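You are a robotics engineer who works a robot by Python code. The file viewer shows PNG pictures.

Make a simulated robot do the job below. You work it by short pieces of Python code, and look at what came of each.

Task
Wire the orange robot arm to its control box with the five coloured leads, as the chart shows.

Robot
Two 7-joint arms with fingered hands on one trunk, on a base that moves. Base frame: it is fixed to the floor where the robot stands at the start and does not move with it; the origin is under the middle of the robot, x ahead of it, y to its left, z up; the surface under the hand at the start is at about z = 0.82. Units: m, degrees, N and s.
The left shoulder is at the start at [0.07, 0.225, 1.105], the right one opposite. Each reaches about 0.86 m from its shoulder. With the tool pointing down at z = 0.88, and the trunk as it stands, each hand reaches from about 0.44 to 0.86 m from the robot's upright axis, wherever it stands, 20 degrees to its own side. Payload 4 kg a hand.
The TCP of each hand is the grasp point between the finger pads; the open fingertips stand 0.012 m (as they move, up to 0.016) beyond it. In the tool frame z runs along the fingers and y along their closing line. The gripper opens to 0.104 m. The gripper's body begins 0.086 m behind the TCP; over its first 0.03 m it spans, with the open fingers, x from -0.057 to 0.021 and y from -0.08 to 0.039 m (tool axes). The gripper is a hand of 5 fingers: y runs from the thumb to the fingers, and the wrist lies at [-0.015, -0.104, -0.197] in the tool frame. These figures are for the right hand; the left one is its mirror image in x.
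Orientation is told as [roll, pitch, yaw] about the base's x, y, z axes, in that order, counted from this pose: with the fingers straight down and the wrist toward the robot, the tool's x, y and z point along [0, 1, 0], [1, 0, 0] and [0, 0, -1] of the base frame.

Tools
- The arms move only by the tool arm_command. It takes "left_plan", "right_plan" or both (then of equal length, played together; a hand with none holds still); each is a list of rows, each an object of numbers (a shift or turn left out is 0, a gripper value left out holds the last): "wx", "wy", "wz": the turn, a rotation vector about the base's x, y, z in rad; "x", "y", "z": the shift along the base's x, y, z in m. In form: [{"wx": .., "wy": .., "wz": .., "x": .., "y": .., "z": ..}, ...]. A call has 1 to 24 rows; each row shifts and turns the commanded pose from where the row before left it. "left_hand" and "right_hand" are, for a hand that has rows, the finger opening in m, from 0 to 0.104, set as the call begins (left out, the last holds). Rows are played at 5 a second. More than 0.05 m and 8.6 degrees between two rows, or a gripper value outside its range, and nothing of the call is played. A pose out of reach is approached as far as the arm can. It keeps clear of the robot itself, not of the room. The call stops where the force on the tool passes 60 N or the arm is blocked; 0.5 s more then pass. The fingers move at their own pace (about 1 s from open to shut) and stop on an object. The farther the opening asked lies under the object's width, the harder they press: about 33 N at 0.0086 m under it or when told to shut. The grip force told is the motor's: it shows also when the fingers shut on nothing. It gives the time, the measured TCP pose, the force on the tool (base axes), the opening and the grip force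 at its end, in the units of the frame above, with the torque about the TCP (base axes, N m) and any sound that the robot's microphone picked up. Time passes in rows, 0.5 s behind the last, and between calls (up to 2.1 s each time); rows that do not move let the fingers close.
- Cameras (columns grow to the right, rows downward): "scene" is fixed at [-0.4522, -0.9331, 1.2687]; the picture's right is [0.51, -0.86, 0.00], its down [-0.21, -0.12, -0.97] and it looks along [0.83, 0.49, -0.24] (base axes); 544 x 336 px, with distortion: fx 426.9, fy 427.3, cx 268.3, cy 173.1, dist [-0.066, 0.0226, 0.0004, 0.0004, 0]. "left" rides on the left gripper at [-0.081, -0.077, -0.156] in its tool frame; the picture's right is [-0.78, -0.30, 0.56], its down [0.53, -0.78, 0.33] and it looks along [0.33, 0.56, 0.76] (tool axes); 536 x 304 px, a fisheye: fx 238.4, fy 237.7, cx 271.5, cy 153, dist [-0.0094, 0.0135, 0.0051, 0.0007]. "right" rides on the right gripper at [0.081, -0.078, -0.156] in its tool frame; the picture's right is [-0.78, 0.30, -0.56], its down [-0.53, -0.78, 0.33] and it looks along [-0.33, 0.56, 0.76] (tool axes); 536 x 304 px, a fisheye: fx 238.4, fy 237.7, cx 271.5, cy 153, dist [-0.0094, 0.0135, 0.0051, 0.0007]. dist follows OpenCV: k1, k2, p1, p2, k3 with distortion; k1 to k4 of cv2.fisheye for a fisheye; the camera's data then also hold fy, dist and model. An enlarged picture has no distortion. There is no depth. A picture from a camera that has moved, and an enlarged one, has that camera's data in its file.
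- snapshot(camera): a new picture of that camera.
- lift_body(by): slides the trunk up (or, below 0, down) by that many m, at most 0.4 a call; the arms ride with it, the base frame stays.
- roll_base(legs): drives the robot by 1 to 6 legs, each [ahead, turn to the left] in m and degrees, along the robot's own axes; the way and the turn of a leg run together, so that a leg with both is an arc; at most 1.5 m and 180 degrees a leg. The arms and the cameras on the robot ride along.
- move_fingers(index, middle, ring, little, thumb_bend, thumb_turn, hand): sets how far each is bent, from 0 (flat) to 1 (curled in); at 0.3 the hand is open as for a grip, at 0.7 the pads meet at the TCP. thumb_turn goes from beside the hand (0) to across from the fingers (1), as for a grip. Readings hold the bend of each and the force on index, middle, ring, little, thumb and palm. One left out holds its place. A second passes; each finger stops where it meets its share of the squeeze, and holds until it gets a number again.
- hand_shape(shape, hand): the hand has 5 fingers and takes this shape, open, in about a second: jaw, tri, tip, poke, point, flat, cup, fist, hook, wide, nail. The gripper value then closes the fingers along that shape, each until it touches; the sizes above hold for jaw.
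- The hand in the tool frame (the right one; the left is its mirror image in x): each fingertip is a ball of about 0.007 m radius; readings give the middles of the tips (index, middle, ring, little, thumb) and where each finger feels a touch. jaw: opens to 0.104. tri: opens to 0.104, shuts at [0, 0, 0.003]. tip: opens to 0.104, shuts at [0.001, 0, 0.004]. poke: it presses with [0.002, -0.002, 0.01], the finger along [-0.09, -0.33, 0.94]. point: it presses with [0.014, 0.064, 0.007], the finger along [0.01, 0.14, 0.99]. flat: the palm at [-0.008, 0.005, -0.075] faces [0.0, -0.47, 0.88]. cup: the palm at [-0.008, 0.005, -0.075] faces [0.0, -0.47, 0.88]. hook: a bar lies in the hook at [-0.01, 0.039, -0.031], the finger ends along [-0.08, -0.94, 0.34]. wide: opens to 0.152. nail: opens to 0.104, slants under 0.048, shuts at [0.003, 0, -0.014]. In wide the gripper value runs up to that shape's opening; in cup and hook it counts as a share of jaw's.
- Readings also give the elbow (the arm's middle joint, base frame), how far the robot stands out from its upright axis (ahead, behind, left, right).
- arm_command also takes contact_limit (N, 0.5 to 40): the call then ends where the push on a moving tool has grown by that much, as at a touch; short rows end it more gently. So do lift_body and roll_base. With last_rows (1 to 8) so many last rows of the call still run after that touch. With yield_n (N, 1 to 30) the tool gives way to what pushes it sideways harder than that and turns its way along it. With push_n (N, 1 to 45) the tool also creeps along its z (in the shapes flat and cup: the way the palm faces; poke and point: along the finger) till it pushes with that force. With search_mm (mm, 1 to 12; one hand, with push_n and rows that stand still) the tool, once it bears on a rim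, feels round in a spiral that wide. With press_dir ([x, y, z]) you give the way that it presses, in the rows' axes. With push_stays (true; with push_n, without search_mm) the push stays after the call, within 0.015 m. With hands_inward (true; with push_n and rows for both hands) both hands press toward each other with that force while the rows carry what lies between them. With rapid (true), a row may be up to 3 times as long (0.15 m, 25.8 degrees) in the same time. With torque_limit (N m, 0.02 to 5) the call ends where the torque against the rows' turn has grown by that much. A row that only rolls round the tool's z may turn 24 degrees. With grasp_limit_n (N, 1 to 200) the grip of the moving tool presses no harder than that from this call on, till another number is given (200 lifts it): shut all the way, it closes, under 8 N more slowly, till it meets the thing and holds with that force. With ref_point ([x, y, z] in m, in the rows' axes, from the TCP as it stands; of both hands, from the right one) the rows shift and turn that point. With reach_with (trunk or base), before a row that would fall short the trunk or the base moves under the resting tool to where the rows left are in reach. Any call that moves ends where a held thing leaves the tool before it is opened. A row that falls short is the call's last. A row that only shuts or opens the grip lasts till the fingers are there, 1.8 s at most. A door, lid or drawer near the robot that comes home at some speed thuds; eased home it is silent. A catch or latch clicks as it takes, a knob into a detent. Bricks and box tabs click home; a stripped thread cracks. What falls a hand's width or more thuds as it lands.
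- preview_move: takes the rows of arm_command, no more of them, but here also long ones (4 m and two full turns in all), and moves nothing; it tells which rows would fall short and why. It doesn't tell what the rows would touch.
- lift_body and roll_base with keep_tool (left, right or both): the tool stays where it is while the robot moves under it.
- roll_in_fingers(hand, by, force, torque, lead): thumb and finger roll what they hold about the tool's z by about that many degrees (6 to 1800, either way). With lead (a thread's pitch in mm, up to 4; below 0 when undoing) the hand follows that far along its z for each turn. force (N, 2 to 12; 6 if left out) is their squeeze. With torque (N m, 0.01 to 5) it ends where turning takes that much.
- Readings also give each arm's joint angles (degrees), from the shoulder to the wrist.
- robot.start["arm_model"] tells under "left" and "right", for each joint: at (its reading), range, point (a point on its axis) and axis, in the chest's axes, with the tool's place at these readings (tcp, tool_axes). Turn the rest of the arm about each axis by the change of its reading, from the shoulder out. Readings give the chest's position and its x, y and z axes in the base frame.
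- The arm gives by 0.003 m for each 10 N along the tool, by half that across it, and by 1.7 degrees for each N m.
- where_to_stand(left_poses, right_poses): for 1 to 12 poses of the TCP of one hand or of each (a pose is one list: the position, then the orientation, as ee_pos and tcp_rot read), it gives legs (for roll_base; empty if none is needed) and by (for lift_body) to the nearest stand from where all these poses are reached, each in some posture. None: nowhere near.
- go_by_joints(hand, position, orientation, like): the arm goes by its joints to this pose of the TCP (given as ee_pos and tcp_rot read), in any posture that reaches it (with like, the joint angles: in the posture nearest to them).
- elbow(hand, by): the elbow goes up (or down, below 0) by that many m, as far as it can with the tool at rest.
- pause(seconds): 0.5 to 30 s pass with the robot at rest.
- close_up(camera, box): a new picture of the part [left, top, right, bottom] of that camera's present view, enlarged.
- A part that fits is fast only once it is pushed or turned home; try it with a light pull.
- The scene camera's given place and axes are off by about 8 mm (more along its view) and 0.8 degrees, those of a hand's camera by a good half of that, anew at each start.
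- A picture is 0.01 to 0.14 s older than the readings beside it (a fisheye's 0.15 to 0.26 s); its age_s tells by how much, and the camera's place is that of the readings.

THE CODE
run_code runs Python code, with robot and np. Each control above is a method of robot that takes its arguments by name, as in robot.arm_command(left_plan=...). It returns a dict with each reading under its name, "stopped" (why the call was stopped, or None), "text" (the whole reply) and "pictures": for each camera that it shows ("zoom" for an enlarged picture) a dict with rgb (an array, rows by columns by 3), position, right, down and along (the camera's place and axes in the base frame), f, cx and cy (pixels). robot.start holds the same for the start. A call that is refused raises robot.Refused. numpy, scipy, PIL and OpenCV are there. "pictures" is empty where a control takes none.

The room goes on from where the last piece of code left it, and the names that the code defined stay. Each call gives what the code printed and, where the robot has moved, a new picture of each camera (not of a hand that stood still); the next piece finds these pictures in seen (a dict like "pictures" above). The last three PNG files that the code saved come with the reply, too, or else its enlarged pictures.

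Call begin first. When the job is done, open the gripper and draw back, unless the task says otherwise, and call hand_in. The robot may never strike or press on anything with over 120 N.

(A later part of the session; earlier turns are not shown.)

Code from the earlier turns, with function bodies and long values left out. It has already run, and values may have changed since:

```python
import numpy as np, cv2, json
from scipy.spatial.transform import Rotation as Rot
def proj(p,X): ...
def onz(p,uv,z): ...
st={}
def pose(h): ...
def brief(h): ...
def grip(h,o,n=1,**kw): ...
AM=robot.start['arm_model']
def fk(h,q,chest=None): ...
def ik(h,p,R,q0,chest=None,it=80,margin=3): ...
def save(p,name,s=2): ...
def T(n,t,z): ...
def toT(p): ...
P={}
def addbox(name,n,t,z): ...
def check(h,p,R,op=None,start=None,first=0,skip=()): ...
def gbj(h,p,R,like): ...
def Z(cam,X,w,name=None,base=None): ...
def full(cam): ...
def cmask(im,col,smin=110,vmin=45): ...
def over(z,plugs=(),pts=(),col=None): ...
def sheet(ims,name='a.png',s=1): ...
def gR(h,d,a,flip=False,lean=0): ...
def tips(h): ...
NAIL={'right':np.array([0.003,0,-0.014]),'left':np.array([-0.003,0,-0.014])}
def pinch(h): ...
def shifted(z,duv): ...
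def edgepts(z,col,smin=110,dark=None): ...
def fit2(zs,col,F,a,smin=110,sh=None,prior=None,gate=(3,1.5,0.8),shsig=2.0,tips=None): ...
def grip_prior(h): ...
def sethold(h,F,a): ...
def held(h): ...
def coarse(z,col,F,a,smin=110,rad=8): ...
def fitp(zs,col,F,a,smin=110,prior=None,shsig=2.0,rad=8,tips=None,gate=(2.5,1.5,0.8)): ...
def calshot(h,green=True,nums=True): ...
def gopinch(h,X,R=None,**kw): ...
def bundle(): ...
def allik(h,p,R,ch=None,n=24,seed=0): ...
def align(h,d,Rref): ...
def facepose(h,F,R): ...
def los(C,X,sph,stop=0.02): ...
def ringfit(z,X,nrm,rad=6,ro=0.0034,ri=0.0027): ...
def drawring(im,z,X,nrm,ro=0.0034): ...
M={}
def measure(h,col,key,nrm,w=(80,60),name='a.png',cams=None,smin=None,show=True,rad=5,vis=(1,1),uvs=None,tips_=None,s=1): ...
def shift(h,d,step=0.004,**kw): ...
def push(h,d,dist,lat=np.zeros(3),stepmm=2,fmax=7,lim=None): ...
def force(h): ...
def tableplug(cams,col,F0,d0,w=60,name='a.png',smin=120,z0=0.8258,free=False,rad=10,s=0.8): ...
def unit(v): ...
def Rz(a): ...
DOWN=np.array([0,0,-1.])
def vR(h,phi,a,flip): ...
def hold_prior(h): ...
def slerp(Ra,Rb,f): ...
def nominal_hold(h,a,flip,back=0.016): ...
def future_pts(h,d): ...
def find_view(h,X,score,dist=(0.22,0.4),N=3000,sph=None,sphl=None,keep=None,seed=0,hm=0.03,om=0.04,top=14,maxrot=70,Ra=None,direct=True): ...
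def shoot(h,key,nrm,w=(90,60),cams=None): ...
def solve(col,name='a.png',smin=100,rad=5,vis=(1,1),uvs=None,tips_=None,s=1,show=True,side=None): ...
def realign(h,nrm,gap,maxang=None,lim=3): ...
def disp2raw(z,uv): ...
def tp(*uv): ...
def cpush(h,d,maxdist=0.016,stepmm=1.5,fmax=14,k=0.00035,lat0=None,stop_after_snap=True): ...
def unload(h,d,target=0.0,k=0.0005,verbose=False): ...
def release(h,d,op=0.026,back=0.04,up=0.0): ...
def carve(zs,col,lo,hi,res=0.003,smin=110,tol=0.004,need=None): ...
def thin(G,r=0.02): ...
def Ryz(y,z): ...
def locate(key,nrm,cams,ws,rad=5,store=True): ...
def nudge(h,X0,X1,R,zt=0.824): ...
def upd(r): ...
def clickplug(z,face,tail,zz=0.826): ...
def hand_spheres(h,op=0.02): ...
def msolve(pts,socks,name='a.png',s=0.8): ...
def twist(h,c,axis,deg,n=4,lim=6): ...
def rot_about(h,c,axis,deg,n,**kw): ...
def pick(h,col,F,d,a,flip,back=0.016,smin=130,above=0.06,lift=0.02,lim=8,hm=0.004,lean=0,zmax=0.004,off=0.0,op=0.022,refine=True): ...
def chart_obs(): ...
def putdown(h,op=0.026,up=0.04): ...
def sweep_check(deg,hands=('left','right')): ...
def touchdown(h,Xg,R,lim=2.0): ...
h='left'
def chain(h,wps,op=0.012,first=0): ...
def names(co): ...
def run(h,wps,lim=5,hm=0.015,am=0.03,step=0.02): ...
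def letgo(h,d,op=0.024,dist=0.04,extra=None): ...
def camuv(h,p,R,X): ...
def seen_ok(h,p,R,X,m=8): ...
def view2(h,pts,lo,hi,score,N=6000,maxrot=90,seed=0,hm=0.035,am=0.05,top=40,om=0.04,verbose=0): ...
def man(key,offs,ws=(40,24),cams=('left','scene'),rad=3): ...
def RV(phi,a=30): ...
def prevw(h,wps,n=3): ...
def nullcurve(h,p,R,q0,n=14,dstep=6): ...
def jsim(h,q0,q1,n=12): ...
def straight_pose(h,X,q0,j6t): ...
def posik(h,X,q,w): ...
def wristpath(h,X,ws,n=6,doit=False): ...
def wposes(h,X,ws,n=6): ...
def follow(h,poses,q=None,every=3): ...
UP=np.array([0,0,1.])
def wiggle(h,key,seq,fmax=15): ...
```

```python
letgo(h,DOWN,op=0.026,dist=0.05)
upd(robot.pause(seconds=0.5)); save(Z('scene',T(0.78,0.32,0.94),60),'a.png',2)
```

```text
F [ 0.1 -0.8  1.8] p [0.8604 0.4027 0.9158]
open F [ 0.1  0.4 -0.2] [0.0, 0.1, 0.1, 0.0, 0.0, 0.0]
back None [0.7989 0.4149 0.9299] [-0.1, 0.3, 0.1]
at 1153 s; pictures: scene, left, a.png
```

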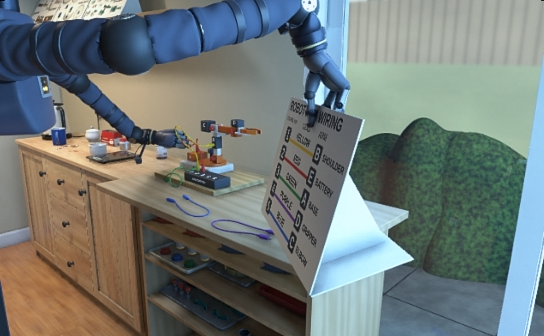

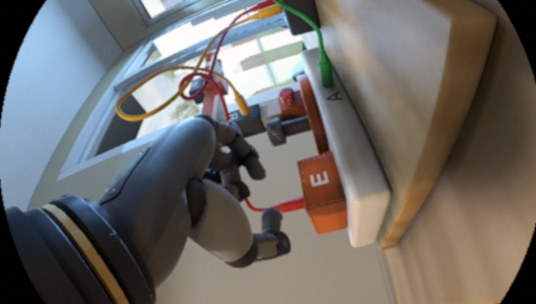

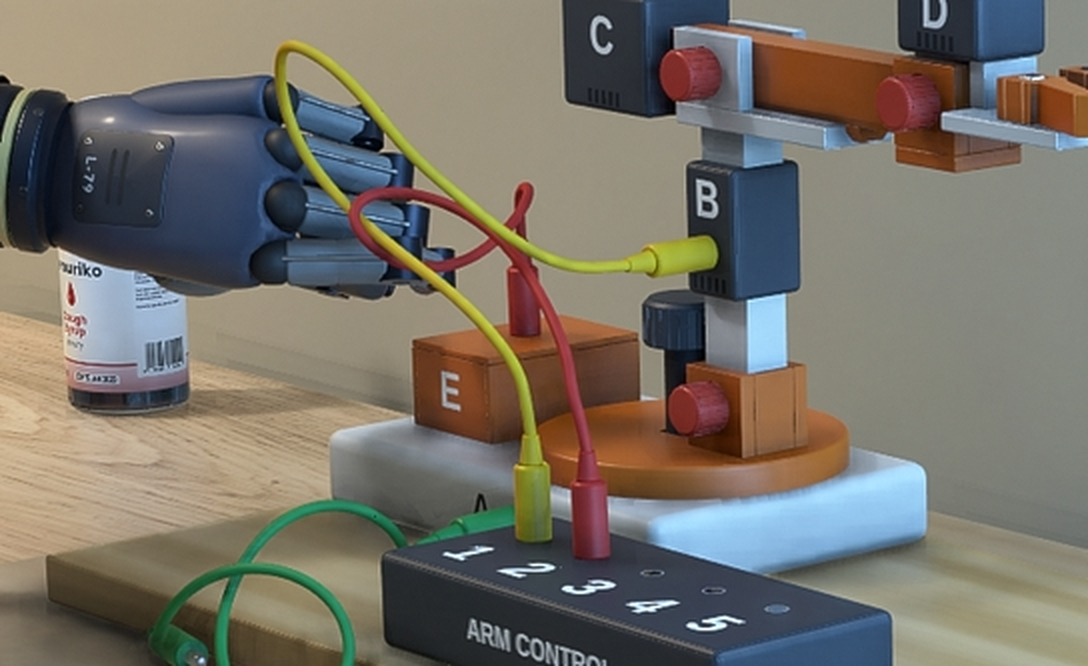

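```python
addbox('pE',(0.845,0.857),(0.40,0.413),(0.90,0.96))
pA,RA=pose(h)
Rg=gR(h,T(0,-1,0),30,True)
wps=[(T(0.72,0.43,0.945),RA),(T(0.65,0.42,0.94),slerp(RA,Rg,0.35))]
chain(h,wps+[(T(0.62,0.40,0.92),slerp(RA,Rg,0.7)),(T(0.60,0.38,0.88),Rg)],op=0.026)
print(run(h,wps,lim=3)); upd(robot.pause(seconds=0.6))
zg1=Z('left',T(0.67,0.34,0.84),110); zs1=Z('scene',T(0.67,0.34,0.84),40)
sheet([zg1['rgb'],cv2.resize(zs1['rgb'],None,fx=1.6,fy=1.6,interpolation=cv2.INTER_CUBIC)],'a.png',1)
```

```text
[0.72  0.43  0.945] {'hand': (0.0339, 'batt', 5), 'arm': (0.1347, 'table', 16), 'oth': 0.33, 'ik': 0.0, 'q': array([ 23.,  87., -81.,  81.,  64.,  55., -53.])}
[0.65 0.42 0.94] {'hand': (0.0587, 'table', 21), 'arm': (0.1511, 'table', 16), 'oth': 0.33, 'ik': 0.0, 'q': array([ 20.,  97., -84., 104.,  93.,  48., -41.])}
[0.62 0.4  0.92] {'hand': (0.0628, 'yl1', 3), 'arm': (0.1826, 'table', 16), 'oth': 0.33, 'ik': 0.0, 'q': array([ 22.,  98., -83., 112., 115.,  34., -21.])}
[0.6  0.38 0.88] {'hand': (0.0482, 'board', 2), 'arm': (0.1804, 'table', 16), 'oth': 0.33, 'ik': 0.0, 'q': array([ 24.,  94., -83., 108., 125.,  19.,   4.])}
[0.7193 0.4292 0.9451] [-0.8 -0.2 -0.9] 0.0265 0.0 [22.8, 87.5, -80.8, 81.6, 63.6, 54.8, -52.5]
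[0.6499 0.4212 0.9423] [0.5 0.8 0. ] 0.0265 0.0 [19.3, 96.7, -83.3, 104.4, 92.9, 48.1, -40.7]
True
at 1160 s; pictures: scene, left, a.png
```

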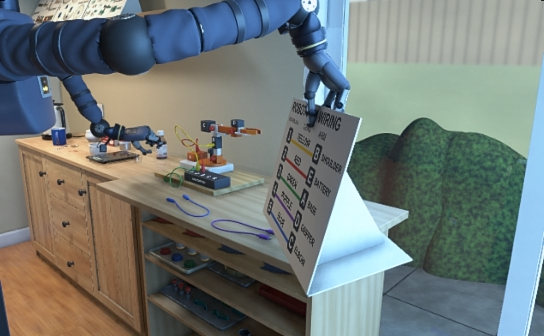

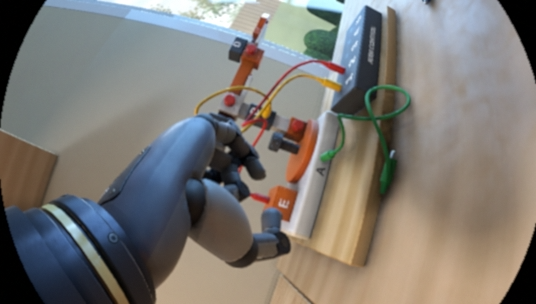

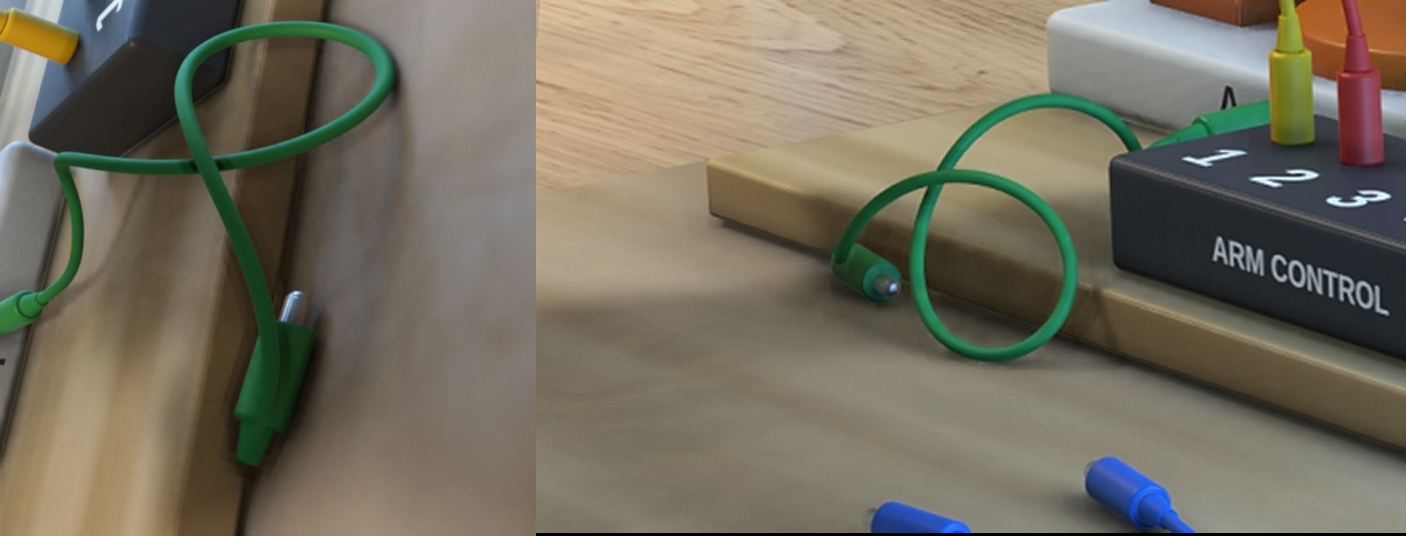

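```python
Gg=carve([zg1,zs1],'green',(0.60,0.24,0.82),(0.76,0.42,0.90),res=0.0015,smin=80,tol=0.0004)
print(np.round(thin(Gg,0.014),3))
Fg,dg=clickplug(zg1,(288,325),(263,418))
pts2=[((266,310),None),((240,228),None)]
# triangulate along the upper strand by scanning depth
m=cmask(zs1['rgb'],'green',80); 
for uv in [(263,380),(266,310),(255,265),(240,228),(215,185),(190,125),(184,80)]:
    hits=[]
    for zz in np.arange(0.825,0.89,0.0005):
        X=onz(zg1,uv,zz); u=np.round(proj(zs1,X)).astype(int)
        if 0<=u[1]<m.shape[0] and 0<=u[0]<m.shape[1] and m[u[1],u[0]]: hits.append(toT(X))
    hits=np.array(hits); br=np.r_[0,np.where(np.diff(hits[:,2])>0.0012)[0]+1,len(hits)]
    print(uv,[np.round(hits[a:b].mean(0),4) for a,b in zip(br[:-1],br[1:])])
```

```text
[[0.617 0.301 0.848]
 [0.625 0.314 0.843]
 [0.626 0.296 0.862]
 [0.627 0.291 0.839]
 [0.631 0.288 0.853]
 [0.638 0.302 0.833]
 [0.636 0.321 0.854]
 [0.637 0.287 0.825]
 [0.642 0.293 0.868]
 [0.646 0.271 0.821]
 [0.646 0.312 0.845]
 [0.65  0.327 0.855]
 [0.648 0.345 0.843]
 [0.653 0.357 0.83 ]
 [0.654 0.304 0.865]
 [0.658 0.317 0.861]
 [0.659 0.287 0.863]
 [0.657 0.262 0.831]
 [0.662 0.369 0.826]
 [0.659 0.332 0.84 ]
 [0.665 0.349 0.824]
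 [0.664 0.266 0.847]
 [0.664 0.276 0.857]
 [0.663 0.339 0.831]
 [0.669 0.38  0.823]
 [0.669 0.294 0.857]
 [0.673 0.288 0.821]
 [0.671 0.315 0.872]
 [0.675 0.362 0.821]
 [0.675 0.308 0.856]
 [0.681 0.294 0.846]
 [0.687 0.313 0.879]
 [0.685 0.296 0.832]
 [0.688 0.329 0.873]
 [0.692 0.307 0.823]
 [0.698 0.342 0.869]
 [0.701 0.304 0.875]
 [0.711 0.296 0.866]
 [0.716 0.345 0.869]
 [0.716 0.309 0.863]
 [0.726 0.29  0.866]
 [0.728 0.323 0.856]
 [0.73  0.339 0.863]
 [0.726 0.3   0.862]
 [0.748 0.328 0.854]
 [0.759 0.33  0.855]]
click [0.657  0.3498 0.826 ] [-0.1694 -0.9855  0.    ] len 0.024
(263, 380) [array([0.6601, 0.3648, 0.8282])]
(266, 310) [array([0.666 , 0.3435, 0.8262]), array([0.6495, 0.3519, 0.8377])]
(255, 265) [array([0.6605, 0.3354, 0.835 ]), array([0.6467, 0.3432, 0.8442])]
(240, 228) [array([0.6575, 0.3287, 0.8427]), array([0.6462, 0.3356, 0.85  ])]
(215, 185) [array([0.6879, 0.2994, 0.8335]), array([0.6559, 0.3206, 0.8525]), array([0.6479, 0.3259, 0.8572])]
(190, 125) [array([0.6749, 0.2927, 0.852 ]), array([0.6541, 0.308 , 0.8632])]
(184, 80) [array([0.6599, 0.2913, 0.8642]), array([0.6488, 0.3001, 0.87  ])]
at 1160 s; pictures: none, as the robot has not moved
```

```python
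Xc=T(0.6465,0.338,0.848); Rc_=gR(h,T(0,-1,0),20,True); pA,RA=pose(h)
wps=[(T(0.62,0.39,0.92),slerp(RA,Rc_,0.6)),(T(0.635,0.345,0.885),Rc_),(Xc+[0,0,0.014],Rc_)]
chain(h,wps+[(Xc,Rc_)],op=0.018)
grip(h,0.018,grasp_limit_n=6)
print(run(h,wps,lim=3,hm=0.008)); upd(robot.pause(seconds=0.6))
z1=Z('left',Xc,80); z2=Z('scene',Xc,24)
sheet([over(z1,pts=[Xc]),cv2.resize(over(z2,pts=[Xc])[:,106:439],(536,536),interpolation=cv2.INTER_CUBIC)],'a.png',1)
```

```text
[0.62 0.39 0.92] {'hand': (0.0562, 'yl1', 3), 'arm': (0.1851, 'table', 16), 'oth': 0.33, 'ik': 0.0, 'q': array([ 22.,  98., -80., 116., 135.,  33., -39.])}
[0.635 0.345 0.885] {'hand': (0.036, 'yl1', 4), 'arm': (0.1352, 'yl1', 16), 'oth': 0.33, 'ik': 0.0002, 'q': array([-57., 102.,   0., 110., 164.,  26., -28.])}
[0.6465 0.338  0.862 ] {'hand': (0.0201, 'board', 0), 'arm': (0.1204, 'yl1', 16), 'oth': 0.33, 'ik': 0.012, 'q': array([-66., 117.,  -3., 106., 146.,  31.,   4.])}
[0.6465 0.338  0.848 ] {'hand': (0.0064, 'board', 1), 'arm': (0.122, 'yl1', 16), 'oth': 0.33, 'ik': 0.0252, 'q': array([-66., 115.,  -2., 105., 144.,  29.,   4.])}
[0.6208 0.3898 0.9193] [-0.1 -0.8  0.7] 0.0181 0.0 [27.0, 97.6, -84.1, 115.4, 135.0, 32.5, -39.8]
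[0.6352 0.3442 0.8852] [0.4 0.3 0.1] 0.0181 0.0 [-58.7, 114.3, -7.4, 109.8, 149.7, 31.0, -1.8]
NOT MOVED: left hand would fall short: row 1 (row 1: joint 1 at its end (1 is at the shoulder); short by 0.008 m and 0.0 degrees; another posture of the arm reaches the last pose; with reach_with the robot looks for a place from which the rows are in reach)
[0.6352 0.3442 0.8852] [0.4 0.3 0.1] 0.0181 0.0 [-58.7, 114.3, -7.4, 109.8, 149.7, 31.0, -1.8]
False
at 1170 s; pictures: scene, left, a.png
```

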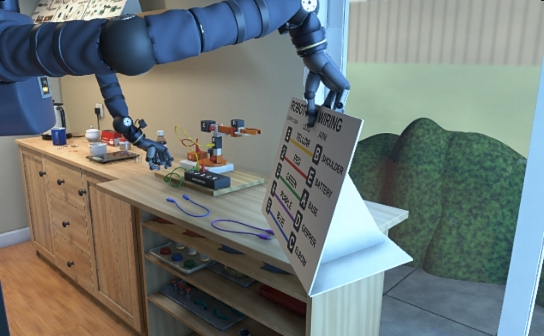

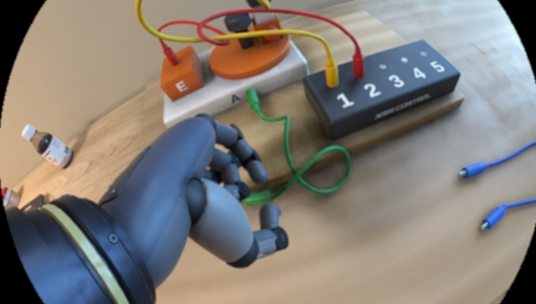

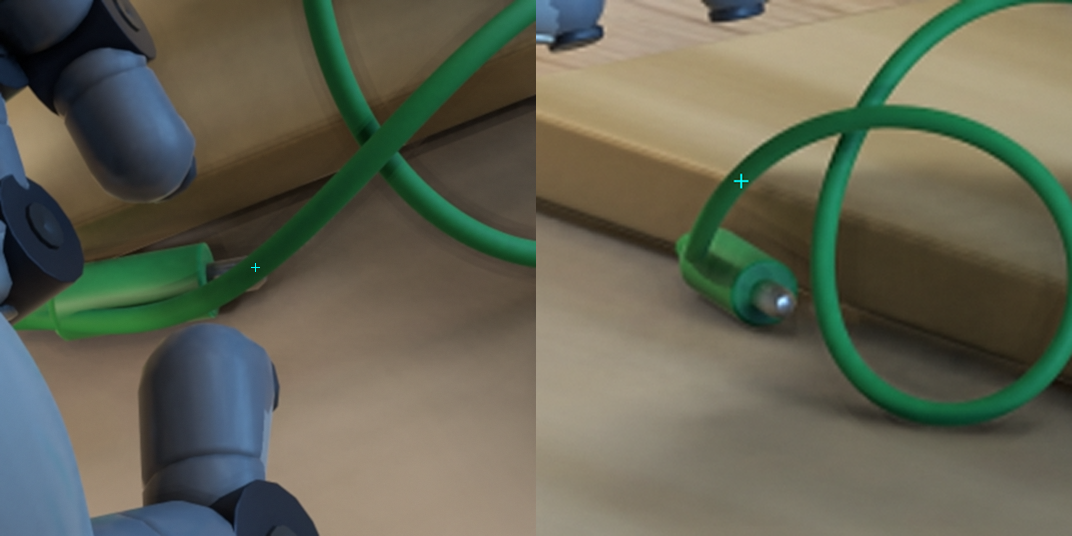

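```python
Xf=T(0.57,0.37,0.95)
r=gopinch(h,Xf,Rc_,step=0.02,contact_limit=4); print(st['left_joint angles'])
q0=st['left_joint angles']; pA,RA=pose(h); seenq=[]
def fol(h,q,wps):
    p,R=fk(h,q)[:2]; mm=99; rg=np.array(AM[h]['range']); out=[]
    for X,R2 in wps:
        p2=X-R2@NAIL[h]; c=check(h,p2,R2,op=0.012,start=(p,R,q)); p,R,q=p2,R2,c['q']; out.append((q,c['ik'],c['hand'][0],c['arm'][0]))
    return out
test=[(Xc,Rc_),(T(0.60,0.36,0.92),Rc_),(T(0.58,0.36,0.92),Rz(-80)@Rc_),(T(0.58,0.33,0.86),Rz(-160)@Rc_)]
for sc,q,ac in sorted(allik(h,pA,RA,n=50),key=lambda s:s[1][1]):
    if any(np.abs(q-u).max()<15 for u in seenq) or q[1]>80: continue
    seenq.append(q); print(q,round(sc),jsim(h,q0,q)); 
    for o in fol(h,q,test)[::3]: print('      ',o)
```

```text
left at [0.6366 0.2392 0.9356] [-20.2  -0.1 -12.2] err 0.0017 0.2 F [-0.2, 0.0, -0.6] q [-30.7, 120.7, -39.8, 126.8, 141.0, 37.1, 5.1]
[-30.7, 120.7, -39.8, 126.8, 141.0, 37.1, 5.1]
[  16.  -11.   70.  127.   20. -103.  -27.] 2 (np.float64(0.318), (0.0439, 'yl1', 16), (0.1416, 'yl1', 16), array([0.632, 0.174, 1.183]))
       (array([ 19., -11.,  66., 103.,  15., -80., -32.]), 0.0, 0.0065, 0.1171)
       (array([  30.,   46.,  -35.,   69.,   77., -115., -113.]), 0.0002, -0.0501, -0.0548)
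[ -8.   3.  52. 127.  35. -89.  -1.] 9 (np.float64(0.265), (0.0024, 'yl1', 2), (0.1401, 'yl1', 16), array([0.56 , 0.152, 1.078]))
       (array([ -1.,   2.,  44., 103.,  28., -71.,  -8.]), 0.0, 0.0065, 0.1226)
       (array([  30.,   46.,  -35.,   69.,   77., -115., -113.]), 0.0002, -0.0501, -0.0548)
[-29.  23.  40. 127.  44. -70.  21.] 10 (np.float64(0.235), (0.0209, 'yl1', 16), (0.1489, 'yl1', 16), array([0.508, 0.165, 1.013]))
       (array([-15.,  22.,  26., 103.,  36., -57.,  16.]), 0.0, 0.0065, 0.1269)
       (array([  30.,   46.,  -35.,   69.,   77., -115., -113.]), 0.0002, -0.0501, -0.0548)
[-48.  43.  35. 127.  45. -50.  44.] 11 (np.float64(0.214), (0.0476, 'yl1', 4), (0.164, 'yl1', 16), array([0.481, 0.186, 0.976]))
       (array([-23.,  45.,  10., 103.,  38., -42.,  43.]), 0.0, 0.0065, 0.1285)
       (array([  33.,   48.,  -41.,   69.,   81., -112., -113.]), 0.0, -0.0501, -0.0544)
[-61.  55.  37. 127.  41. -40.  60.] -1 (np.float64(0.207), (0.0548, 'yl1', 4), (0.1703, 'yl1', 16), array([0.47 , 0.198, 0.962]))
       (array([-25.,  59.,  -1., 103.,  32., -33.,  63.]), 0.0, 0.0065, 0.128)
       (array([  34.,   49.,  -45.,   69.,   83., -111., -113.]), 0.0, -0.0501, -0.0543)
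at 1174 s; pictures: scene, left
```

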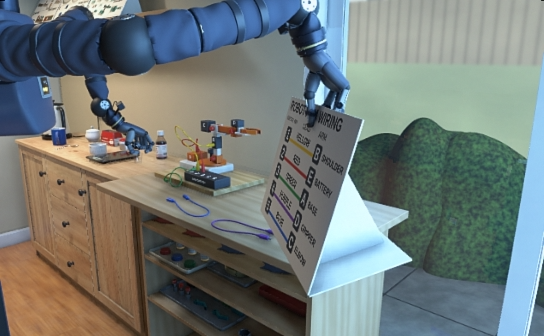

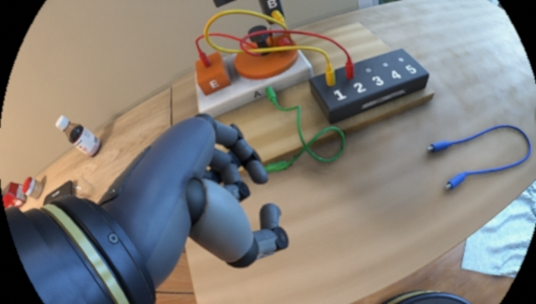

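```python
qt=np.array([-40,35,36,127,45,-57,35.])
Xt=T(0.56,0.33,0.96); qt,e=ik(h,Xt-Rc_@NAIL[h],Rc_,qt); print(np.round(qt),jsim(h,q0,qt))
try: gbj(h,Xt-Rc_@NAIL[h],Rc_,qt)
except robot.Refused as ex:
    print('refused',ex)
    for f in (0.4,0.75,1.0):
        qm=np.array(q0)*(1-f)+qt*f; pm,Rm=fk(h,qm)[:2]; print(np.round(qm),toT(pm)); gbj(h,pm,Rm,qm)
brief(h); brief('right')
```

```text
[-36.  35.  31. 132.  39. -63.  42.] (np.float64(0.222), (0.0513, 'yl1', 3), (0.1681, 'yl1', 16), array([0.461, 0.168, 0.989]))
gbj None [0.618, 0.2022, 0.9463] [-20.0, 0.2, -12.3] [-36.2, 34.5, 31.0, 132.3, 38.9, -63.6, 41.5]
left p [0.618, 0.2022, 0.9463] r [-20.0, 0.2, -12.3] F [0.3, -0.4, -0.6] op 0.0181 gf 0.1 ff [0.0, 0.0, 0.0, 0.0, 0.0, 0.0] stop None
right p [0.3353, -0.5788, 1.1526] r [0.4, 16.0, -40.6] F [0.5, -0.1, -3.1] op 0.0001 gf 24.9 ff [18.1, 0.7, 3.1, 1.3, 22.6, 0.0] stop None
at 1178 s; pictures: scene, left
```

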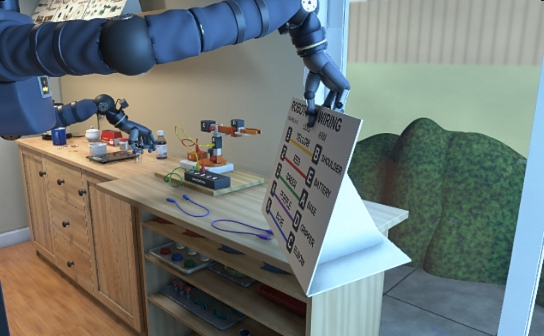

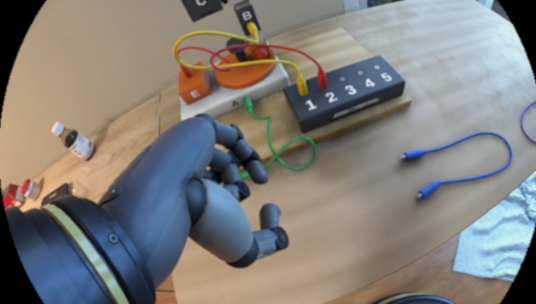

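```python
zA=Z('left',T(0.74,0.31,0.97),140); zS=Z('scene',T(0.77,0.32,0.96),70)
gopinch(h,T(0.59,0.39,0.93),Rc_,step=0.02,contact_limit=3,quiet=True); upd(robot.pause(seconds=0.6))
zB=Z('left',T(0.74,0.31,0.97),160)
for col,sm in [('yellow',110),('red',130)]:
    G=carve([zA,zS,zB],col,(0.62,0.18,0.91),(0.80,0.45,1.1),smin=sm,tol=0.002); print(col); print(np.round(thin(G,0.025),3))
sheet([zA['rgb'],zB['rgb']],'a.png',1)
```

```text
yellow
[[0.714 0.294 0.963]
 [0.715 0.353 1.027]
 [0.723 0.27  0.946]
 [0.723 0.32  0.966]
 [0.72  0.316 1.012]
 [0.729 0.298 0.992]
 [0.727 0.354 0.98 ]
 [0.725 0.369 1.007]
 [0.726 0.246 0.921]
 [0.739 0.297 0.947]
 [0.735 0.35  1.02 ]
 [0.734 0.372 0.988]
 [0.742 0.272 0.933]
 [0.75  0.287 0.972]
 [0.746 0.336 0.957]
 [0.752 0.369 1.009]
 [0.756 0.315 0.941]
 [0.763 0.347 0.951]
 [0.776 0.278 0.957]
 [0.799 0.274 0.955]]
red
[[0.69  0.286 0.987]
 [0.73  0.262 0.96 ]
 [0.729 0.333 0.972]
 [0.733 0.235 0.94 ]
 [0.736 0.308 0.979]
 [0.73  0.22  0.923]
 [0.747 0.282 0.963]
 [0.748 0.259 0.949]
 [0.759 0.326 0.966]
 [0.749 0.342 0.976]
 [0.765 0.287 0.941]
 [0.767 0.304 0.962]
 [0.772 0.224 0.918]
 [0.787 0.332 0.949]
 [0.779 0.284 0.922]
 [0.795 0.327 0.927]
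 [0.8   0.347 0.959]
 [0.8   0.395 0.937]]
at 1182 s; pictures: scene, left, a.png
```

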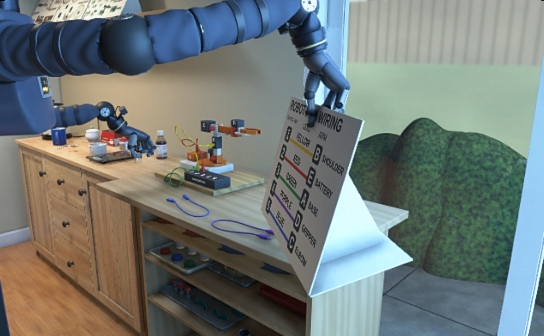

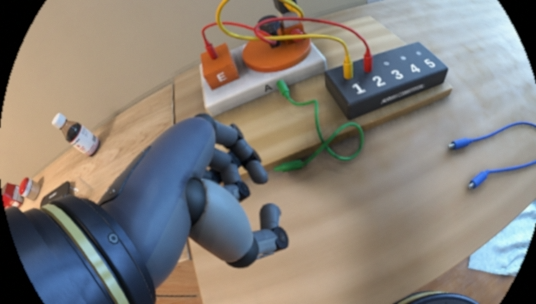

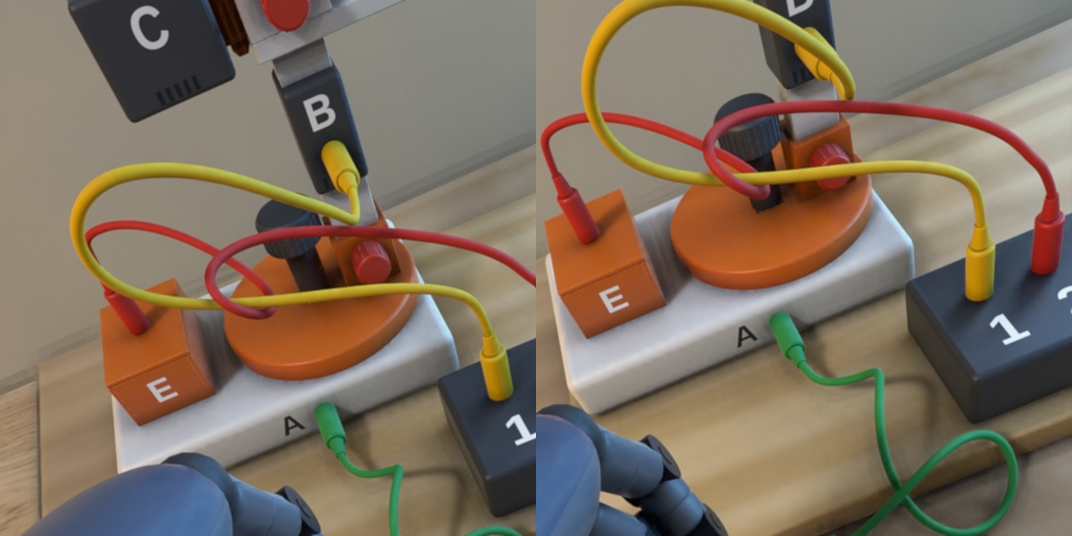

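```python
addbox('yl1',(0.71,0.76),(0.29,0.375),(0.945,1.032)); addbox('yl2',(0.715,0.76),(0.205,0.29),(0.91,0.975))
ok=run(h,[(T(0.64,0.341,0.88),Rc_),(Xc+[0,0,0.012],Rc_)],lim=3,hm=0.008)
if ok:
    ok=run(h,[(Xc+[0,0,-0.001],Rc_)],lim=2,hm=0.003,step=0.004)
    upd(robot.pause(seconds=0.5)); z1=Z('left',Xc,80)
    if ok:
        grip(h,0.0,n=3,grasp_limit_n=8); print(tips(h)); upd(robot.pause(seconds=0.5)); z2=Z('left',Xc,80)
        sheet([z1['rgb'],z2['rgb']],'a.png',1)
```

```text
[0.6406 0.3409 0.8786] [ 0.1  0.2 -0.3] 0.0181 0.1 [-23.0, 36.4, 20.1, 108.4, 39.1, -52.0, 33.0]
[0.6462 0.3389 0.8612] [0.1 0.1 0.8] 0.0181 0.2 [-21.2, 36.1, 17.7, 104.5, 39.5, -49.6, 31.3]
[0.6465 0.3372 0.8466] [-0.1 -0.1  0. ] 0.0181 0.0 [-20.6, 34.8, 16.6, 102.8, 37.8, -48.0, 31.0]
op 0.0000 gf 7.7 idx [-0.0043  0.0051 -0.0129] th [-0.0029 -0.0084 -0.0156] ff [0.0, 0.1, 0.1, 0.1, 0.0, 0.0]
at 1191 s; pictures: scene, left, a.png
```

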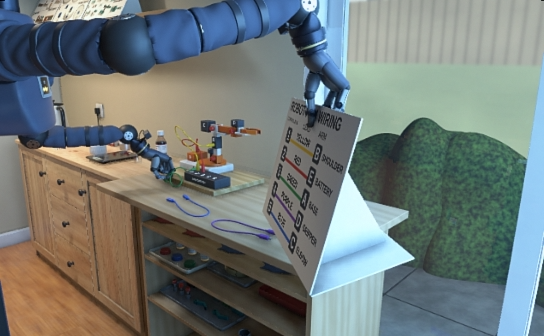

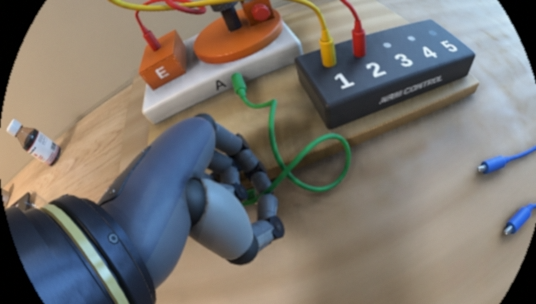

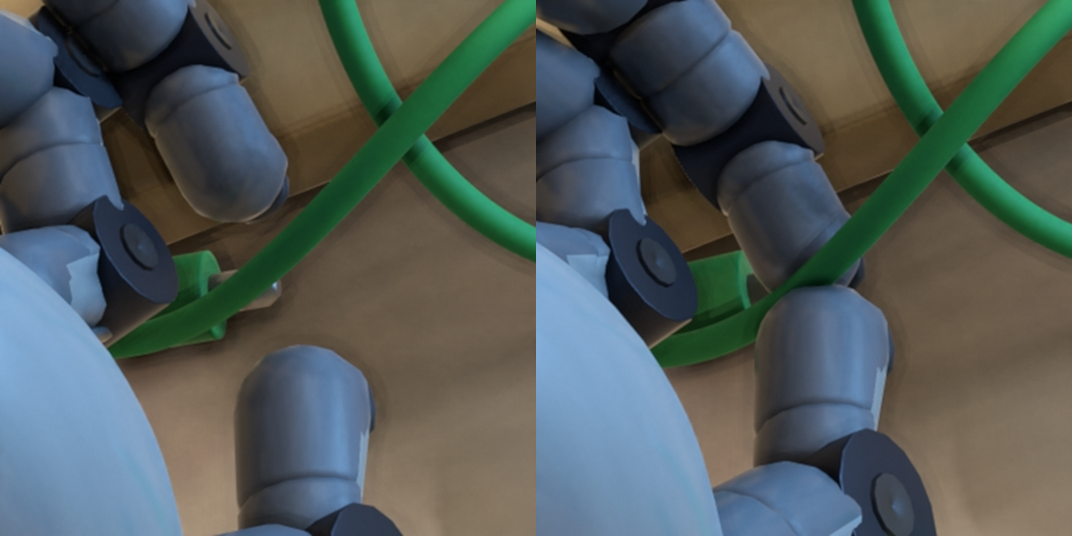

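```python
run(h,[(T(0.635,0.34,0.875),Rc_),(T(0.615,0.345,0.895),Rc_)],lim=2,hm=0.003,step=0.008)
upd(robot.pause(seconds=1.0))
save(Z('scene',T(0.65,0.33,0.86),45),'a.png',2)
```

```text
[0.6337 0.3398 0.8746] [ 0.1 -0.2 -0.6] 0.0 7.7 [-23.8, 35.6, 20.0, 108.9, 38.3, -51.8, 33.1]
[0.6152 0.3463 0.8957] [-0.7  0.   0.1] 0.0 8.3 [-28.3, 36.0, 23.7, 114.3, 40.4, -53.8, 33.8]
at 1196 s; pictures: scene, left, a.png
```

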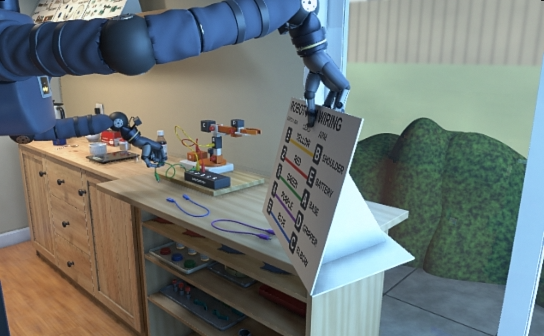

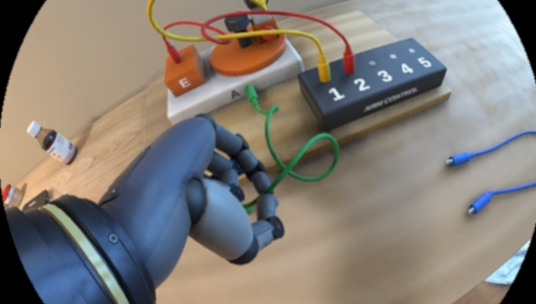

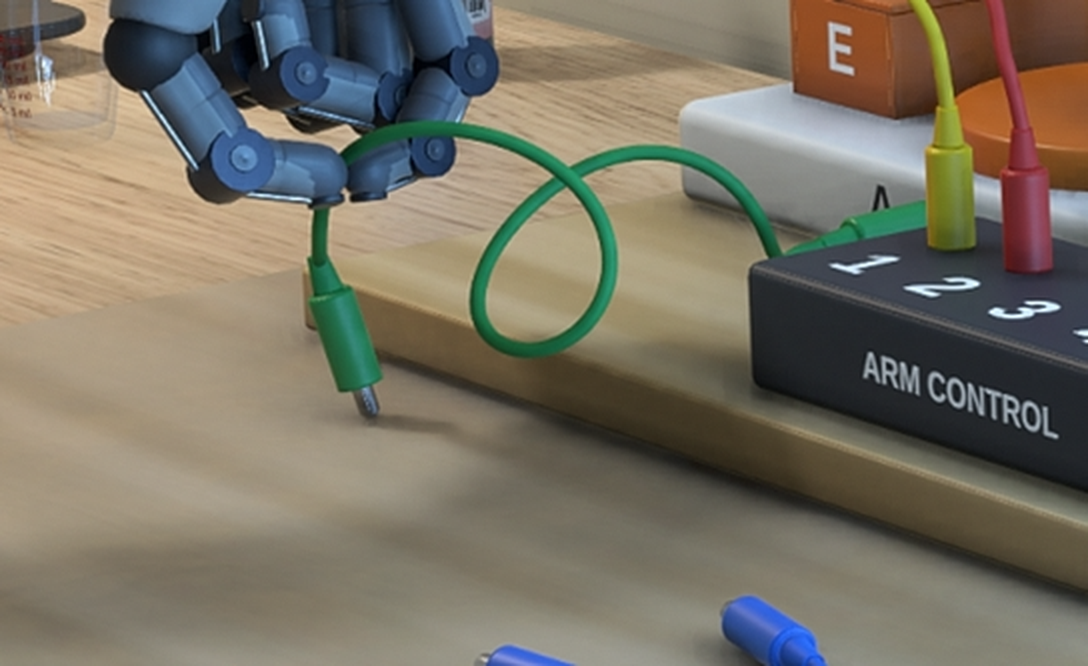

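```python
Rv=Rot.from_rotvec(T(0,1,0)*np.radians(18)).as_matrix()@gR(h,T(0,-1,0),0,True)
print(toT(Rv[:,2]),toT(Rv@np.array([0.015,-0.104,-0.197])))
wps=[(T(0.59,0.35,0.91),Rv),(T(0.58,0.35,0.91),Rz(-60)@Rv),(T(0.58,0.34,0.91),Rz(-120)@Rv),(T(0.58,0.32,0.91),Rz(-175)@Rv),(T(0.58,0.36,0.845),Rz(-175)@Rv)]
chain(h,wps,op=0.002)
```

```text
[-0.309  -0.     -0.9511] [-0.038   0.015   0.2195]
[0.59 0.35 0.91] {'hand': (0.0462, 'yl1', 4), 'arm': (0.1506, 'yl1', 16), 'oth': 0.33, 'ik': 0.0, 'q': array([-17.,  49.,  12., 117.,  38., -85.,  43.])}
[0.58 0.35 0.91] {'hand': (0.0466, 'yl1', 16), 'arm': (0.1309, 'yl1', 16), 'oth': 0.33, 'ik': 0.0, 'q': array([-21.,  62.,   9., 111.,  66., -69., -17.])}
[0.58 0.34 0.91] {'hand': (0.0535, 'yl1', 16), 'arm': (0.0929, 'yl1', 16), 'oth': 0.33, 'ik': 0.0, 'q': array([ -0.,  65., -10., 103.,  82., -81., -76.])}
[0.58 0.32 0.91] {'hand': (0.0642, 'yl1', 19), 'arm': (0.0851, 'yl1', 16), 'oth': 0.33, 'ik': 0.0002, 'q': array([  16.,   61.,  -26.,  101.,   77.,  -99., -121.])}
[0.58  0.36  0.845] {'hand': (0.0124, 'table', 2), 'arm': (0.0571, 'yl1', 16), 'oth': 0.33, 'ik': 0.0, 'q': array([   9.,   61.,  -27.,   94.,   75.,  -90., -130.])}
at 1196 s; pictures: none, as the robot has not moved
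```

```python
print(run(h,wps[:4],lim=2.5))
upd(robot.pause(seconds=1.0))
save(Z('scene',T(0.62,0.32,0.87),50),'a.png',2)
```

```text
[0.5908 0.3484 0.9098] [ 1.2 -0.5 -0.5] 0.0 8.1 [-16.8, 49.1, 11.6, 117.0, 38.0, -85.3, 42.5]
[0.5799 0.3511 0.9097] [-0.4  0.6 -0.1] 0.0 8.1 [-20.9, 61.9, 9.8, 110.7, 66.8, -69.1, -17.7]
[0.5787 0.3394 0.9102] [ 0.4 -0.3  0.5] 0.0 8.2 [-0.5, 65.4, -10.2, 102.9, 81.9, -80.9, -76.2]
[0.5822 0.3191 0.9097] [ 1.  -0.8 -0.3] 0.0 8.2 [16.9, 60.9, -26.4, 100.8, 77.9, -98.9, -121.8]
True
at 1208 s; pictures: scene, left, a.png
```

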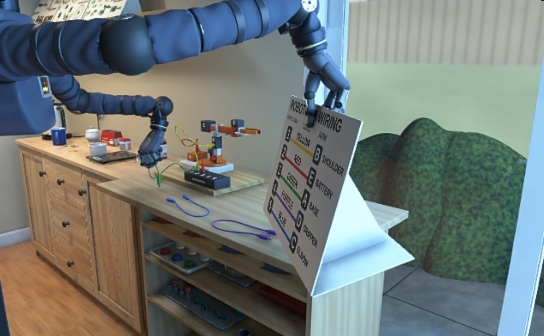

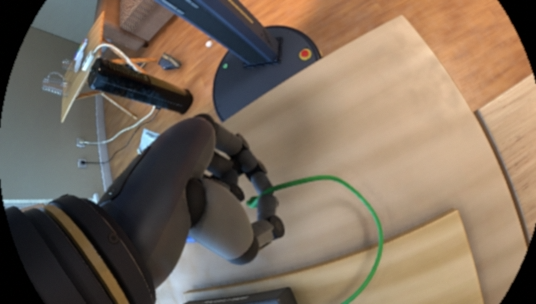

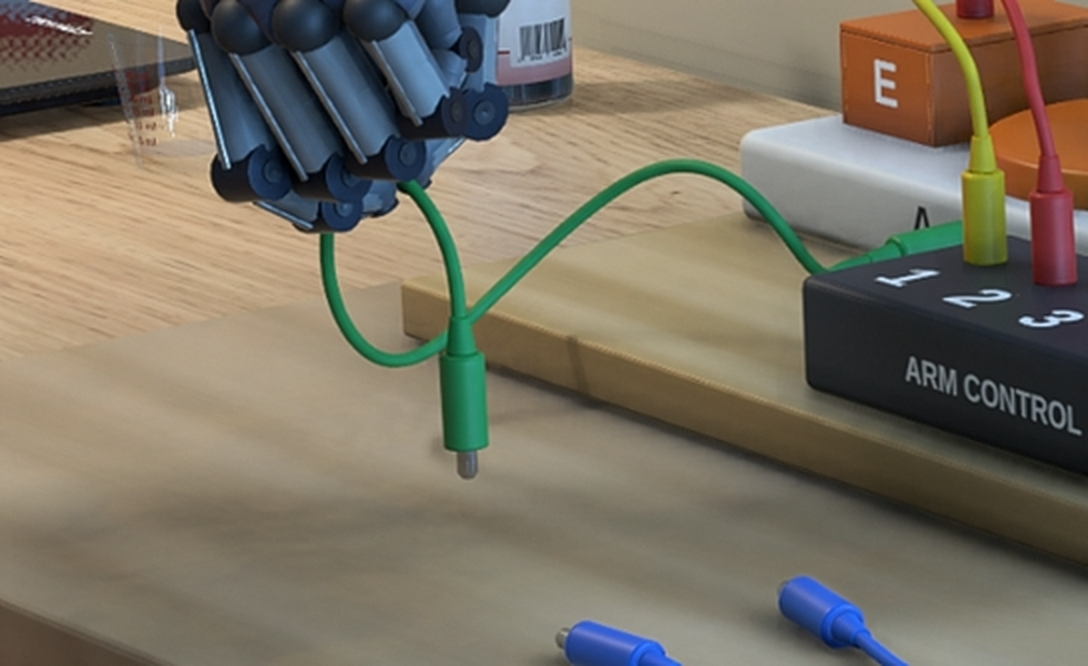

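```python
Rw=Rz(-175)@Rv
print(run(h,[(T(0.585,0.29,0.905),Rw),(T(0.585,0.30,0.888),Rw),(T(0.585,0.325,0.872),Rw),(T(0.585,0.35,0.84),Rw)],lim=2.5,hm=0.005,step=0.008))
upd(robot.pause(seconds=0.6))
save(Z('scene',T(0.62,0.32,0.87),50),'a.png',2)
```

```text
[0.5837 0.2901 0.905 ] [-0.4  0.4  0. ] 0.0 7.3 [21.2, 56.1, -29.3, 99.4, 74.8, -100.9, -119.2]
[0.5859 0.3006 0.8875] [-0.5 -0.  -0.1] 0.0 8.4 [19.4, 56.5, -29.6, 97.6, 74.0, -98.5, -121.7]
[0.5835 0.3232 0.8735] [ 0.1  0.6 -0.1] 0.0 7.9 [15.7, 59.0, -28.8, 96.5, 74.5, -95.1, -125.2]
[0.5846 0.3519 0.8393] [ 0.3  0.3 -0.1] 0.0 7.6 [11.9, 59.8, -28.8, 91.9, 74.1, -90.2, -130.4]
True
at 1216 s; pictures: scene, left, a.png
```

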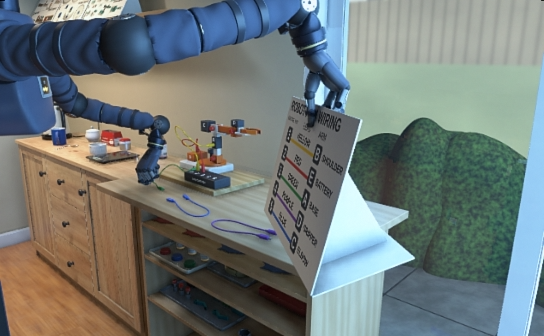

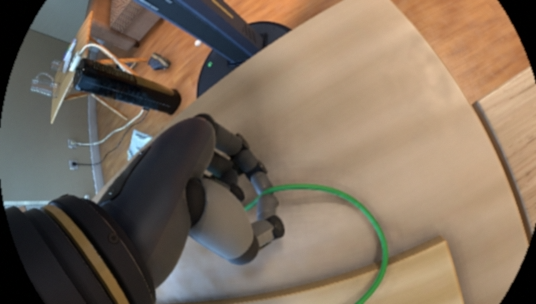

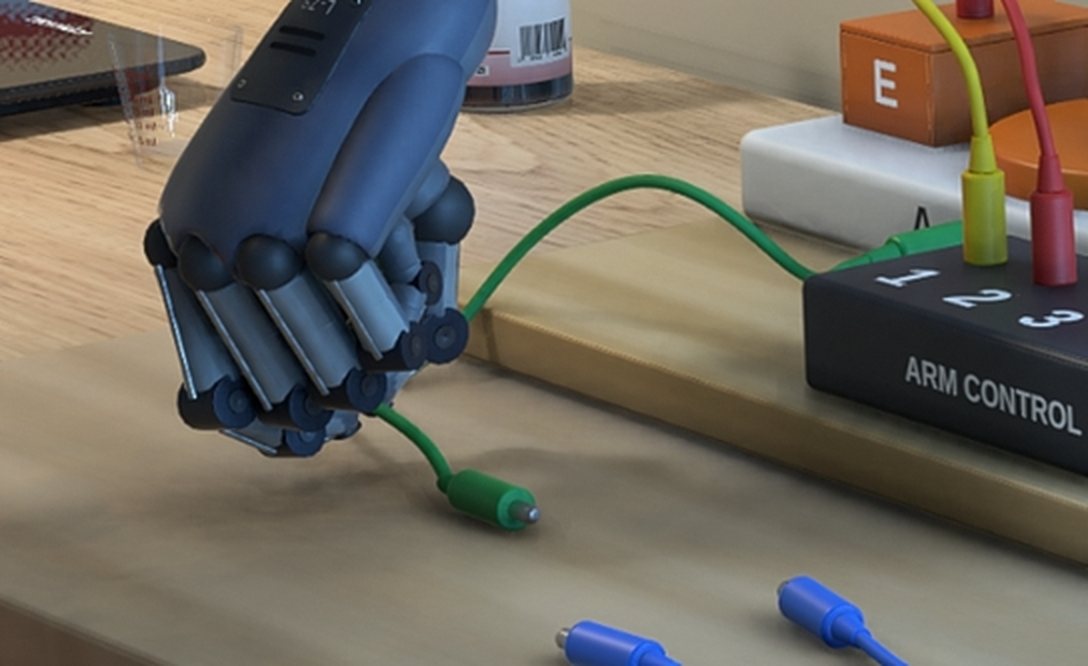

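```python
grip(h,0.025,n=4); shift(h,[0,0,0.05],step=0.008,contact_limit=2)
Rg=gR(h,T(0,-1,0),33,True)
wps=[(T(0.58,0.34,0.92),Rz(-120)@Rv),(T(0.58,0.33,0.92),Rz(-60)@Rv),(T(0.58,0.33,0.91),Rv),(T(0.585,0.315,0.88),Rg)]
chain(h,wps,op=0.025)
z=Z('scene',T(0.62,0.32,0.87),50); save(z,'a.png',2)
```

```text
[0.58 0.34 0.92] {'hand': (0.0551, 'yl1', 20), 'arm': (0.0725, 'yl1', 16), 'oth': 0.33, 'ik': 0.0, 'q': array([  1.,  68., -12., 104.,  85., -79., -75.])}
[0.58 0.33 0.92] {'hand': (0.0519, 'yl1', 16), 'arm': (0.1015, 'yl1', 16), 'oth': 0.33, 'ik': 0.0, 'q': array([-17.,  69.,   1., 112.,  68., -65., -10.])}
[0.58 0.33 0.91] {'hand': (0.0497, 'yl1', 16), 'arm': (0.1358, 'yl1', 16), 'oth': 0.33, 'ik': 0.0, 'q': array([-16.,  56.,   4., 119.,  40., -82.,  52.])}
[0.585 0.315 0.88 ] {'hand': (0.0511, 'table', 7), 'arm': (0.1634, 'yl1', 16), 'oth': 0.33, 'ik': 0.0, 'q': array([-36.,  38.,  19., 114.,  48., -36.,  39.])}
at 1222 s; pictures: scene, left, a.png
```

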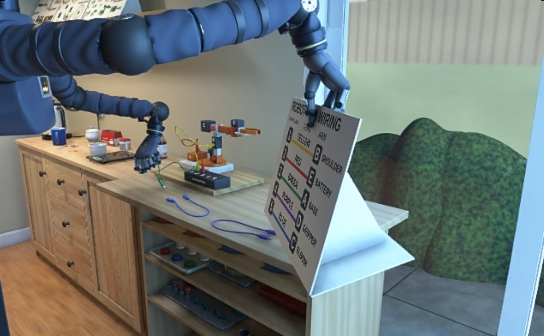

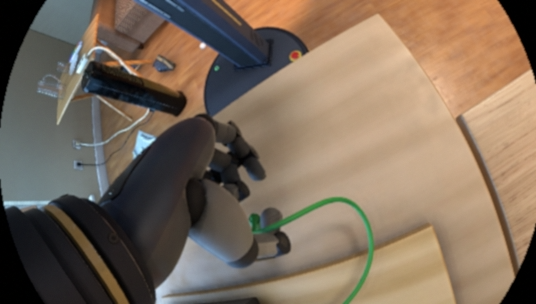

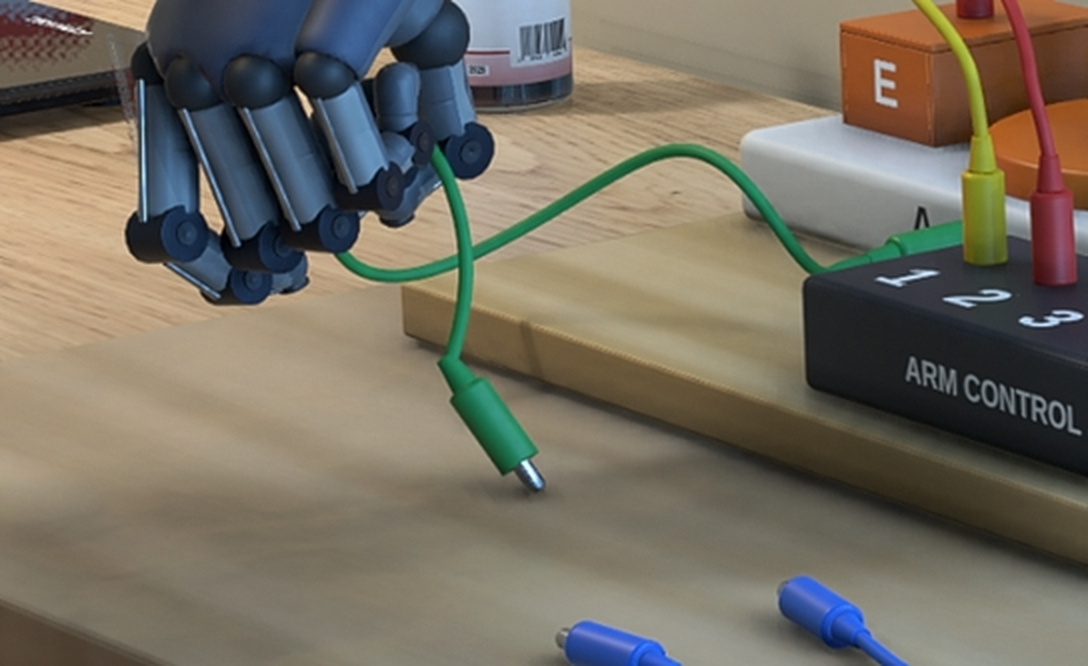

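```python
run(h,[(T(0.585,0.36,0.845),Rw)],lim=2.5,hm=0.002,step=0.008)
grip(h,0.06,n=4); print(st['left_fingertips'])
shift(h,T(0.012,0,0),step=0.004,contact_limit=2)
upd(robot.pause(seconds=0.5)); pl=full('left'); save(pl,'left.png',2)
z=Z('scene',T(0.62,0.32,0.87),50); save(z,'a.png',2)
```

```text
[0.5861 0.359  0.8436] [ 0.2 -0.5 -0.5] 0.0263 0.0 [11.0, 61.3, -28.2, 92.3, 75.2, -89.3, -131.2]
[[0.0002, 0.0357, -0.0045], [0.0081, -0.0026, -0.0483], [0.0248, -0.007, -0.0549], [0.0361, -0.0074, -0.062], [0.0001, -0.0383, -0.0065]]
STOPPED stopped in row 2 (left hand): the force on the tool changed by as much as was asked; the commanded pose now lies on the row's line, as far along as the tool got
at 1229 s; pictures: scene, left, left.png, a.png
```

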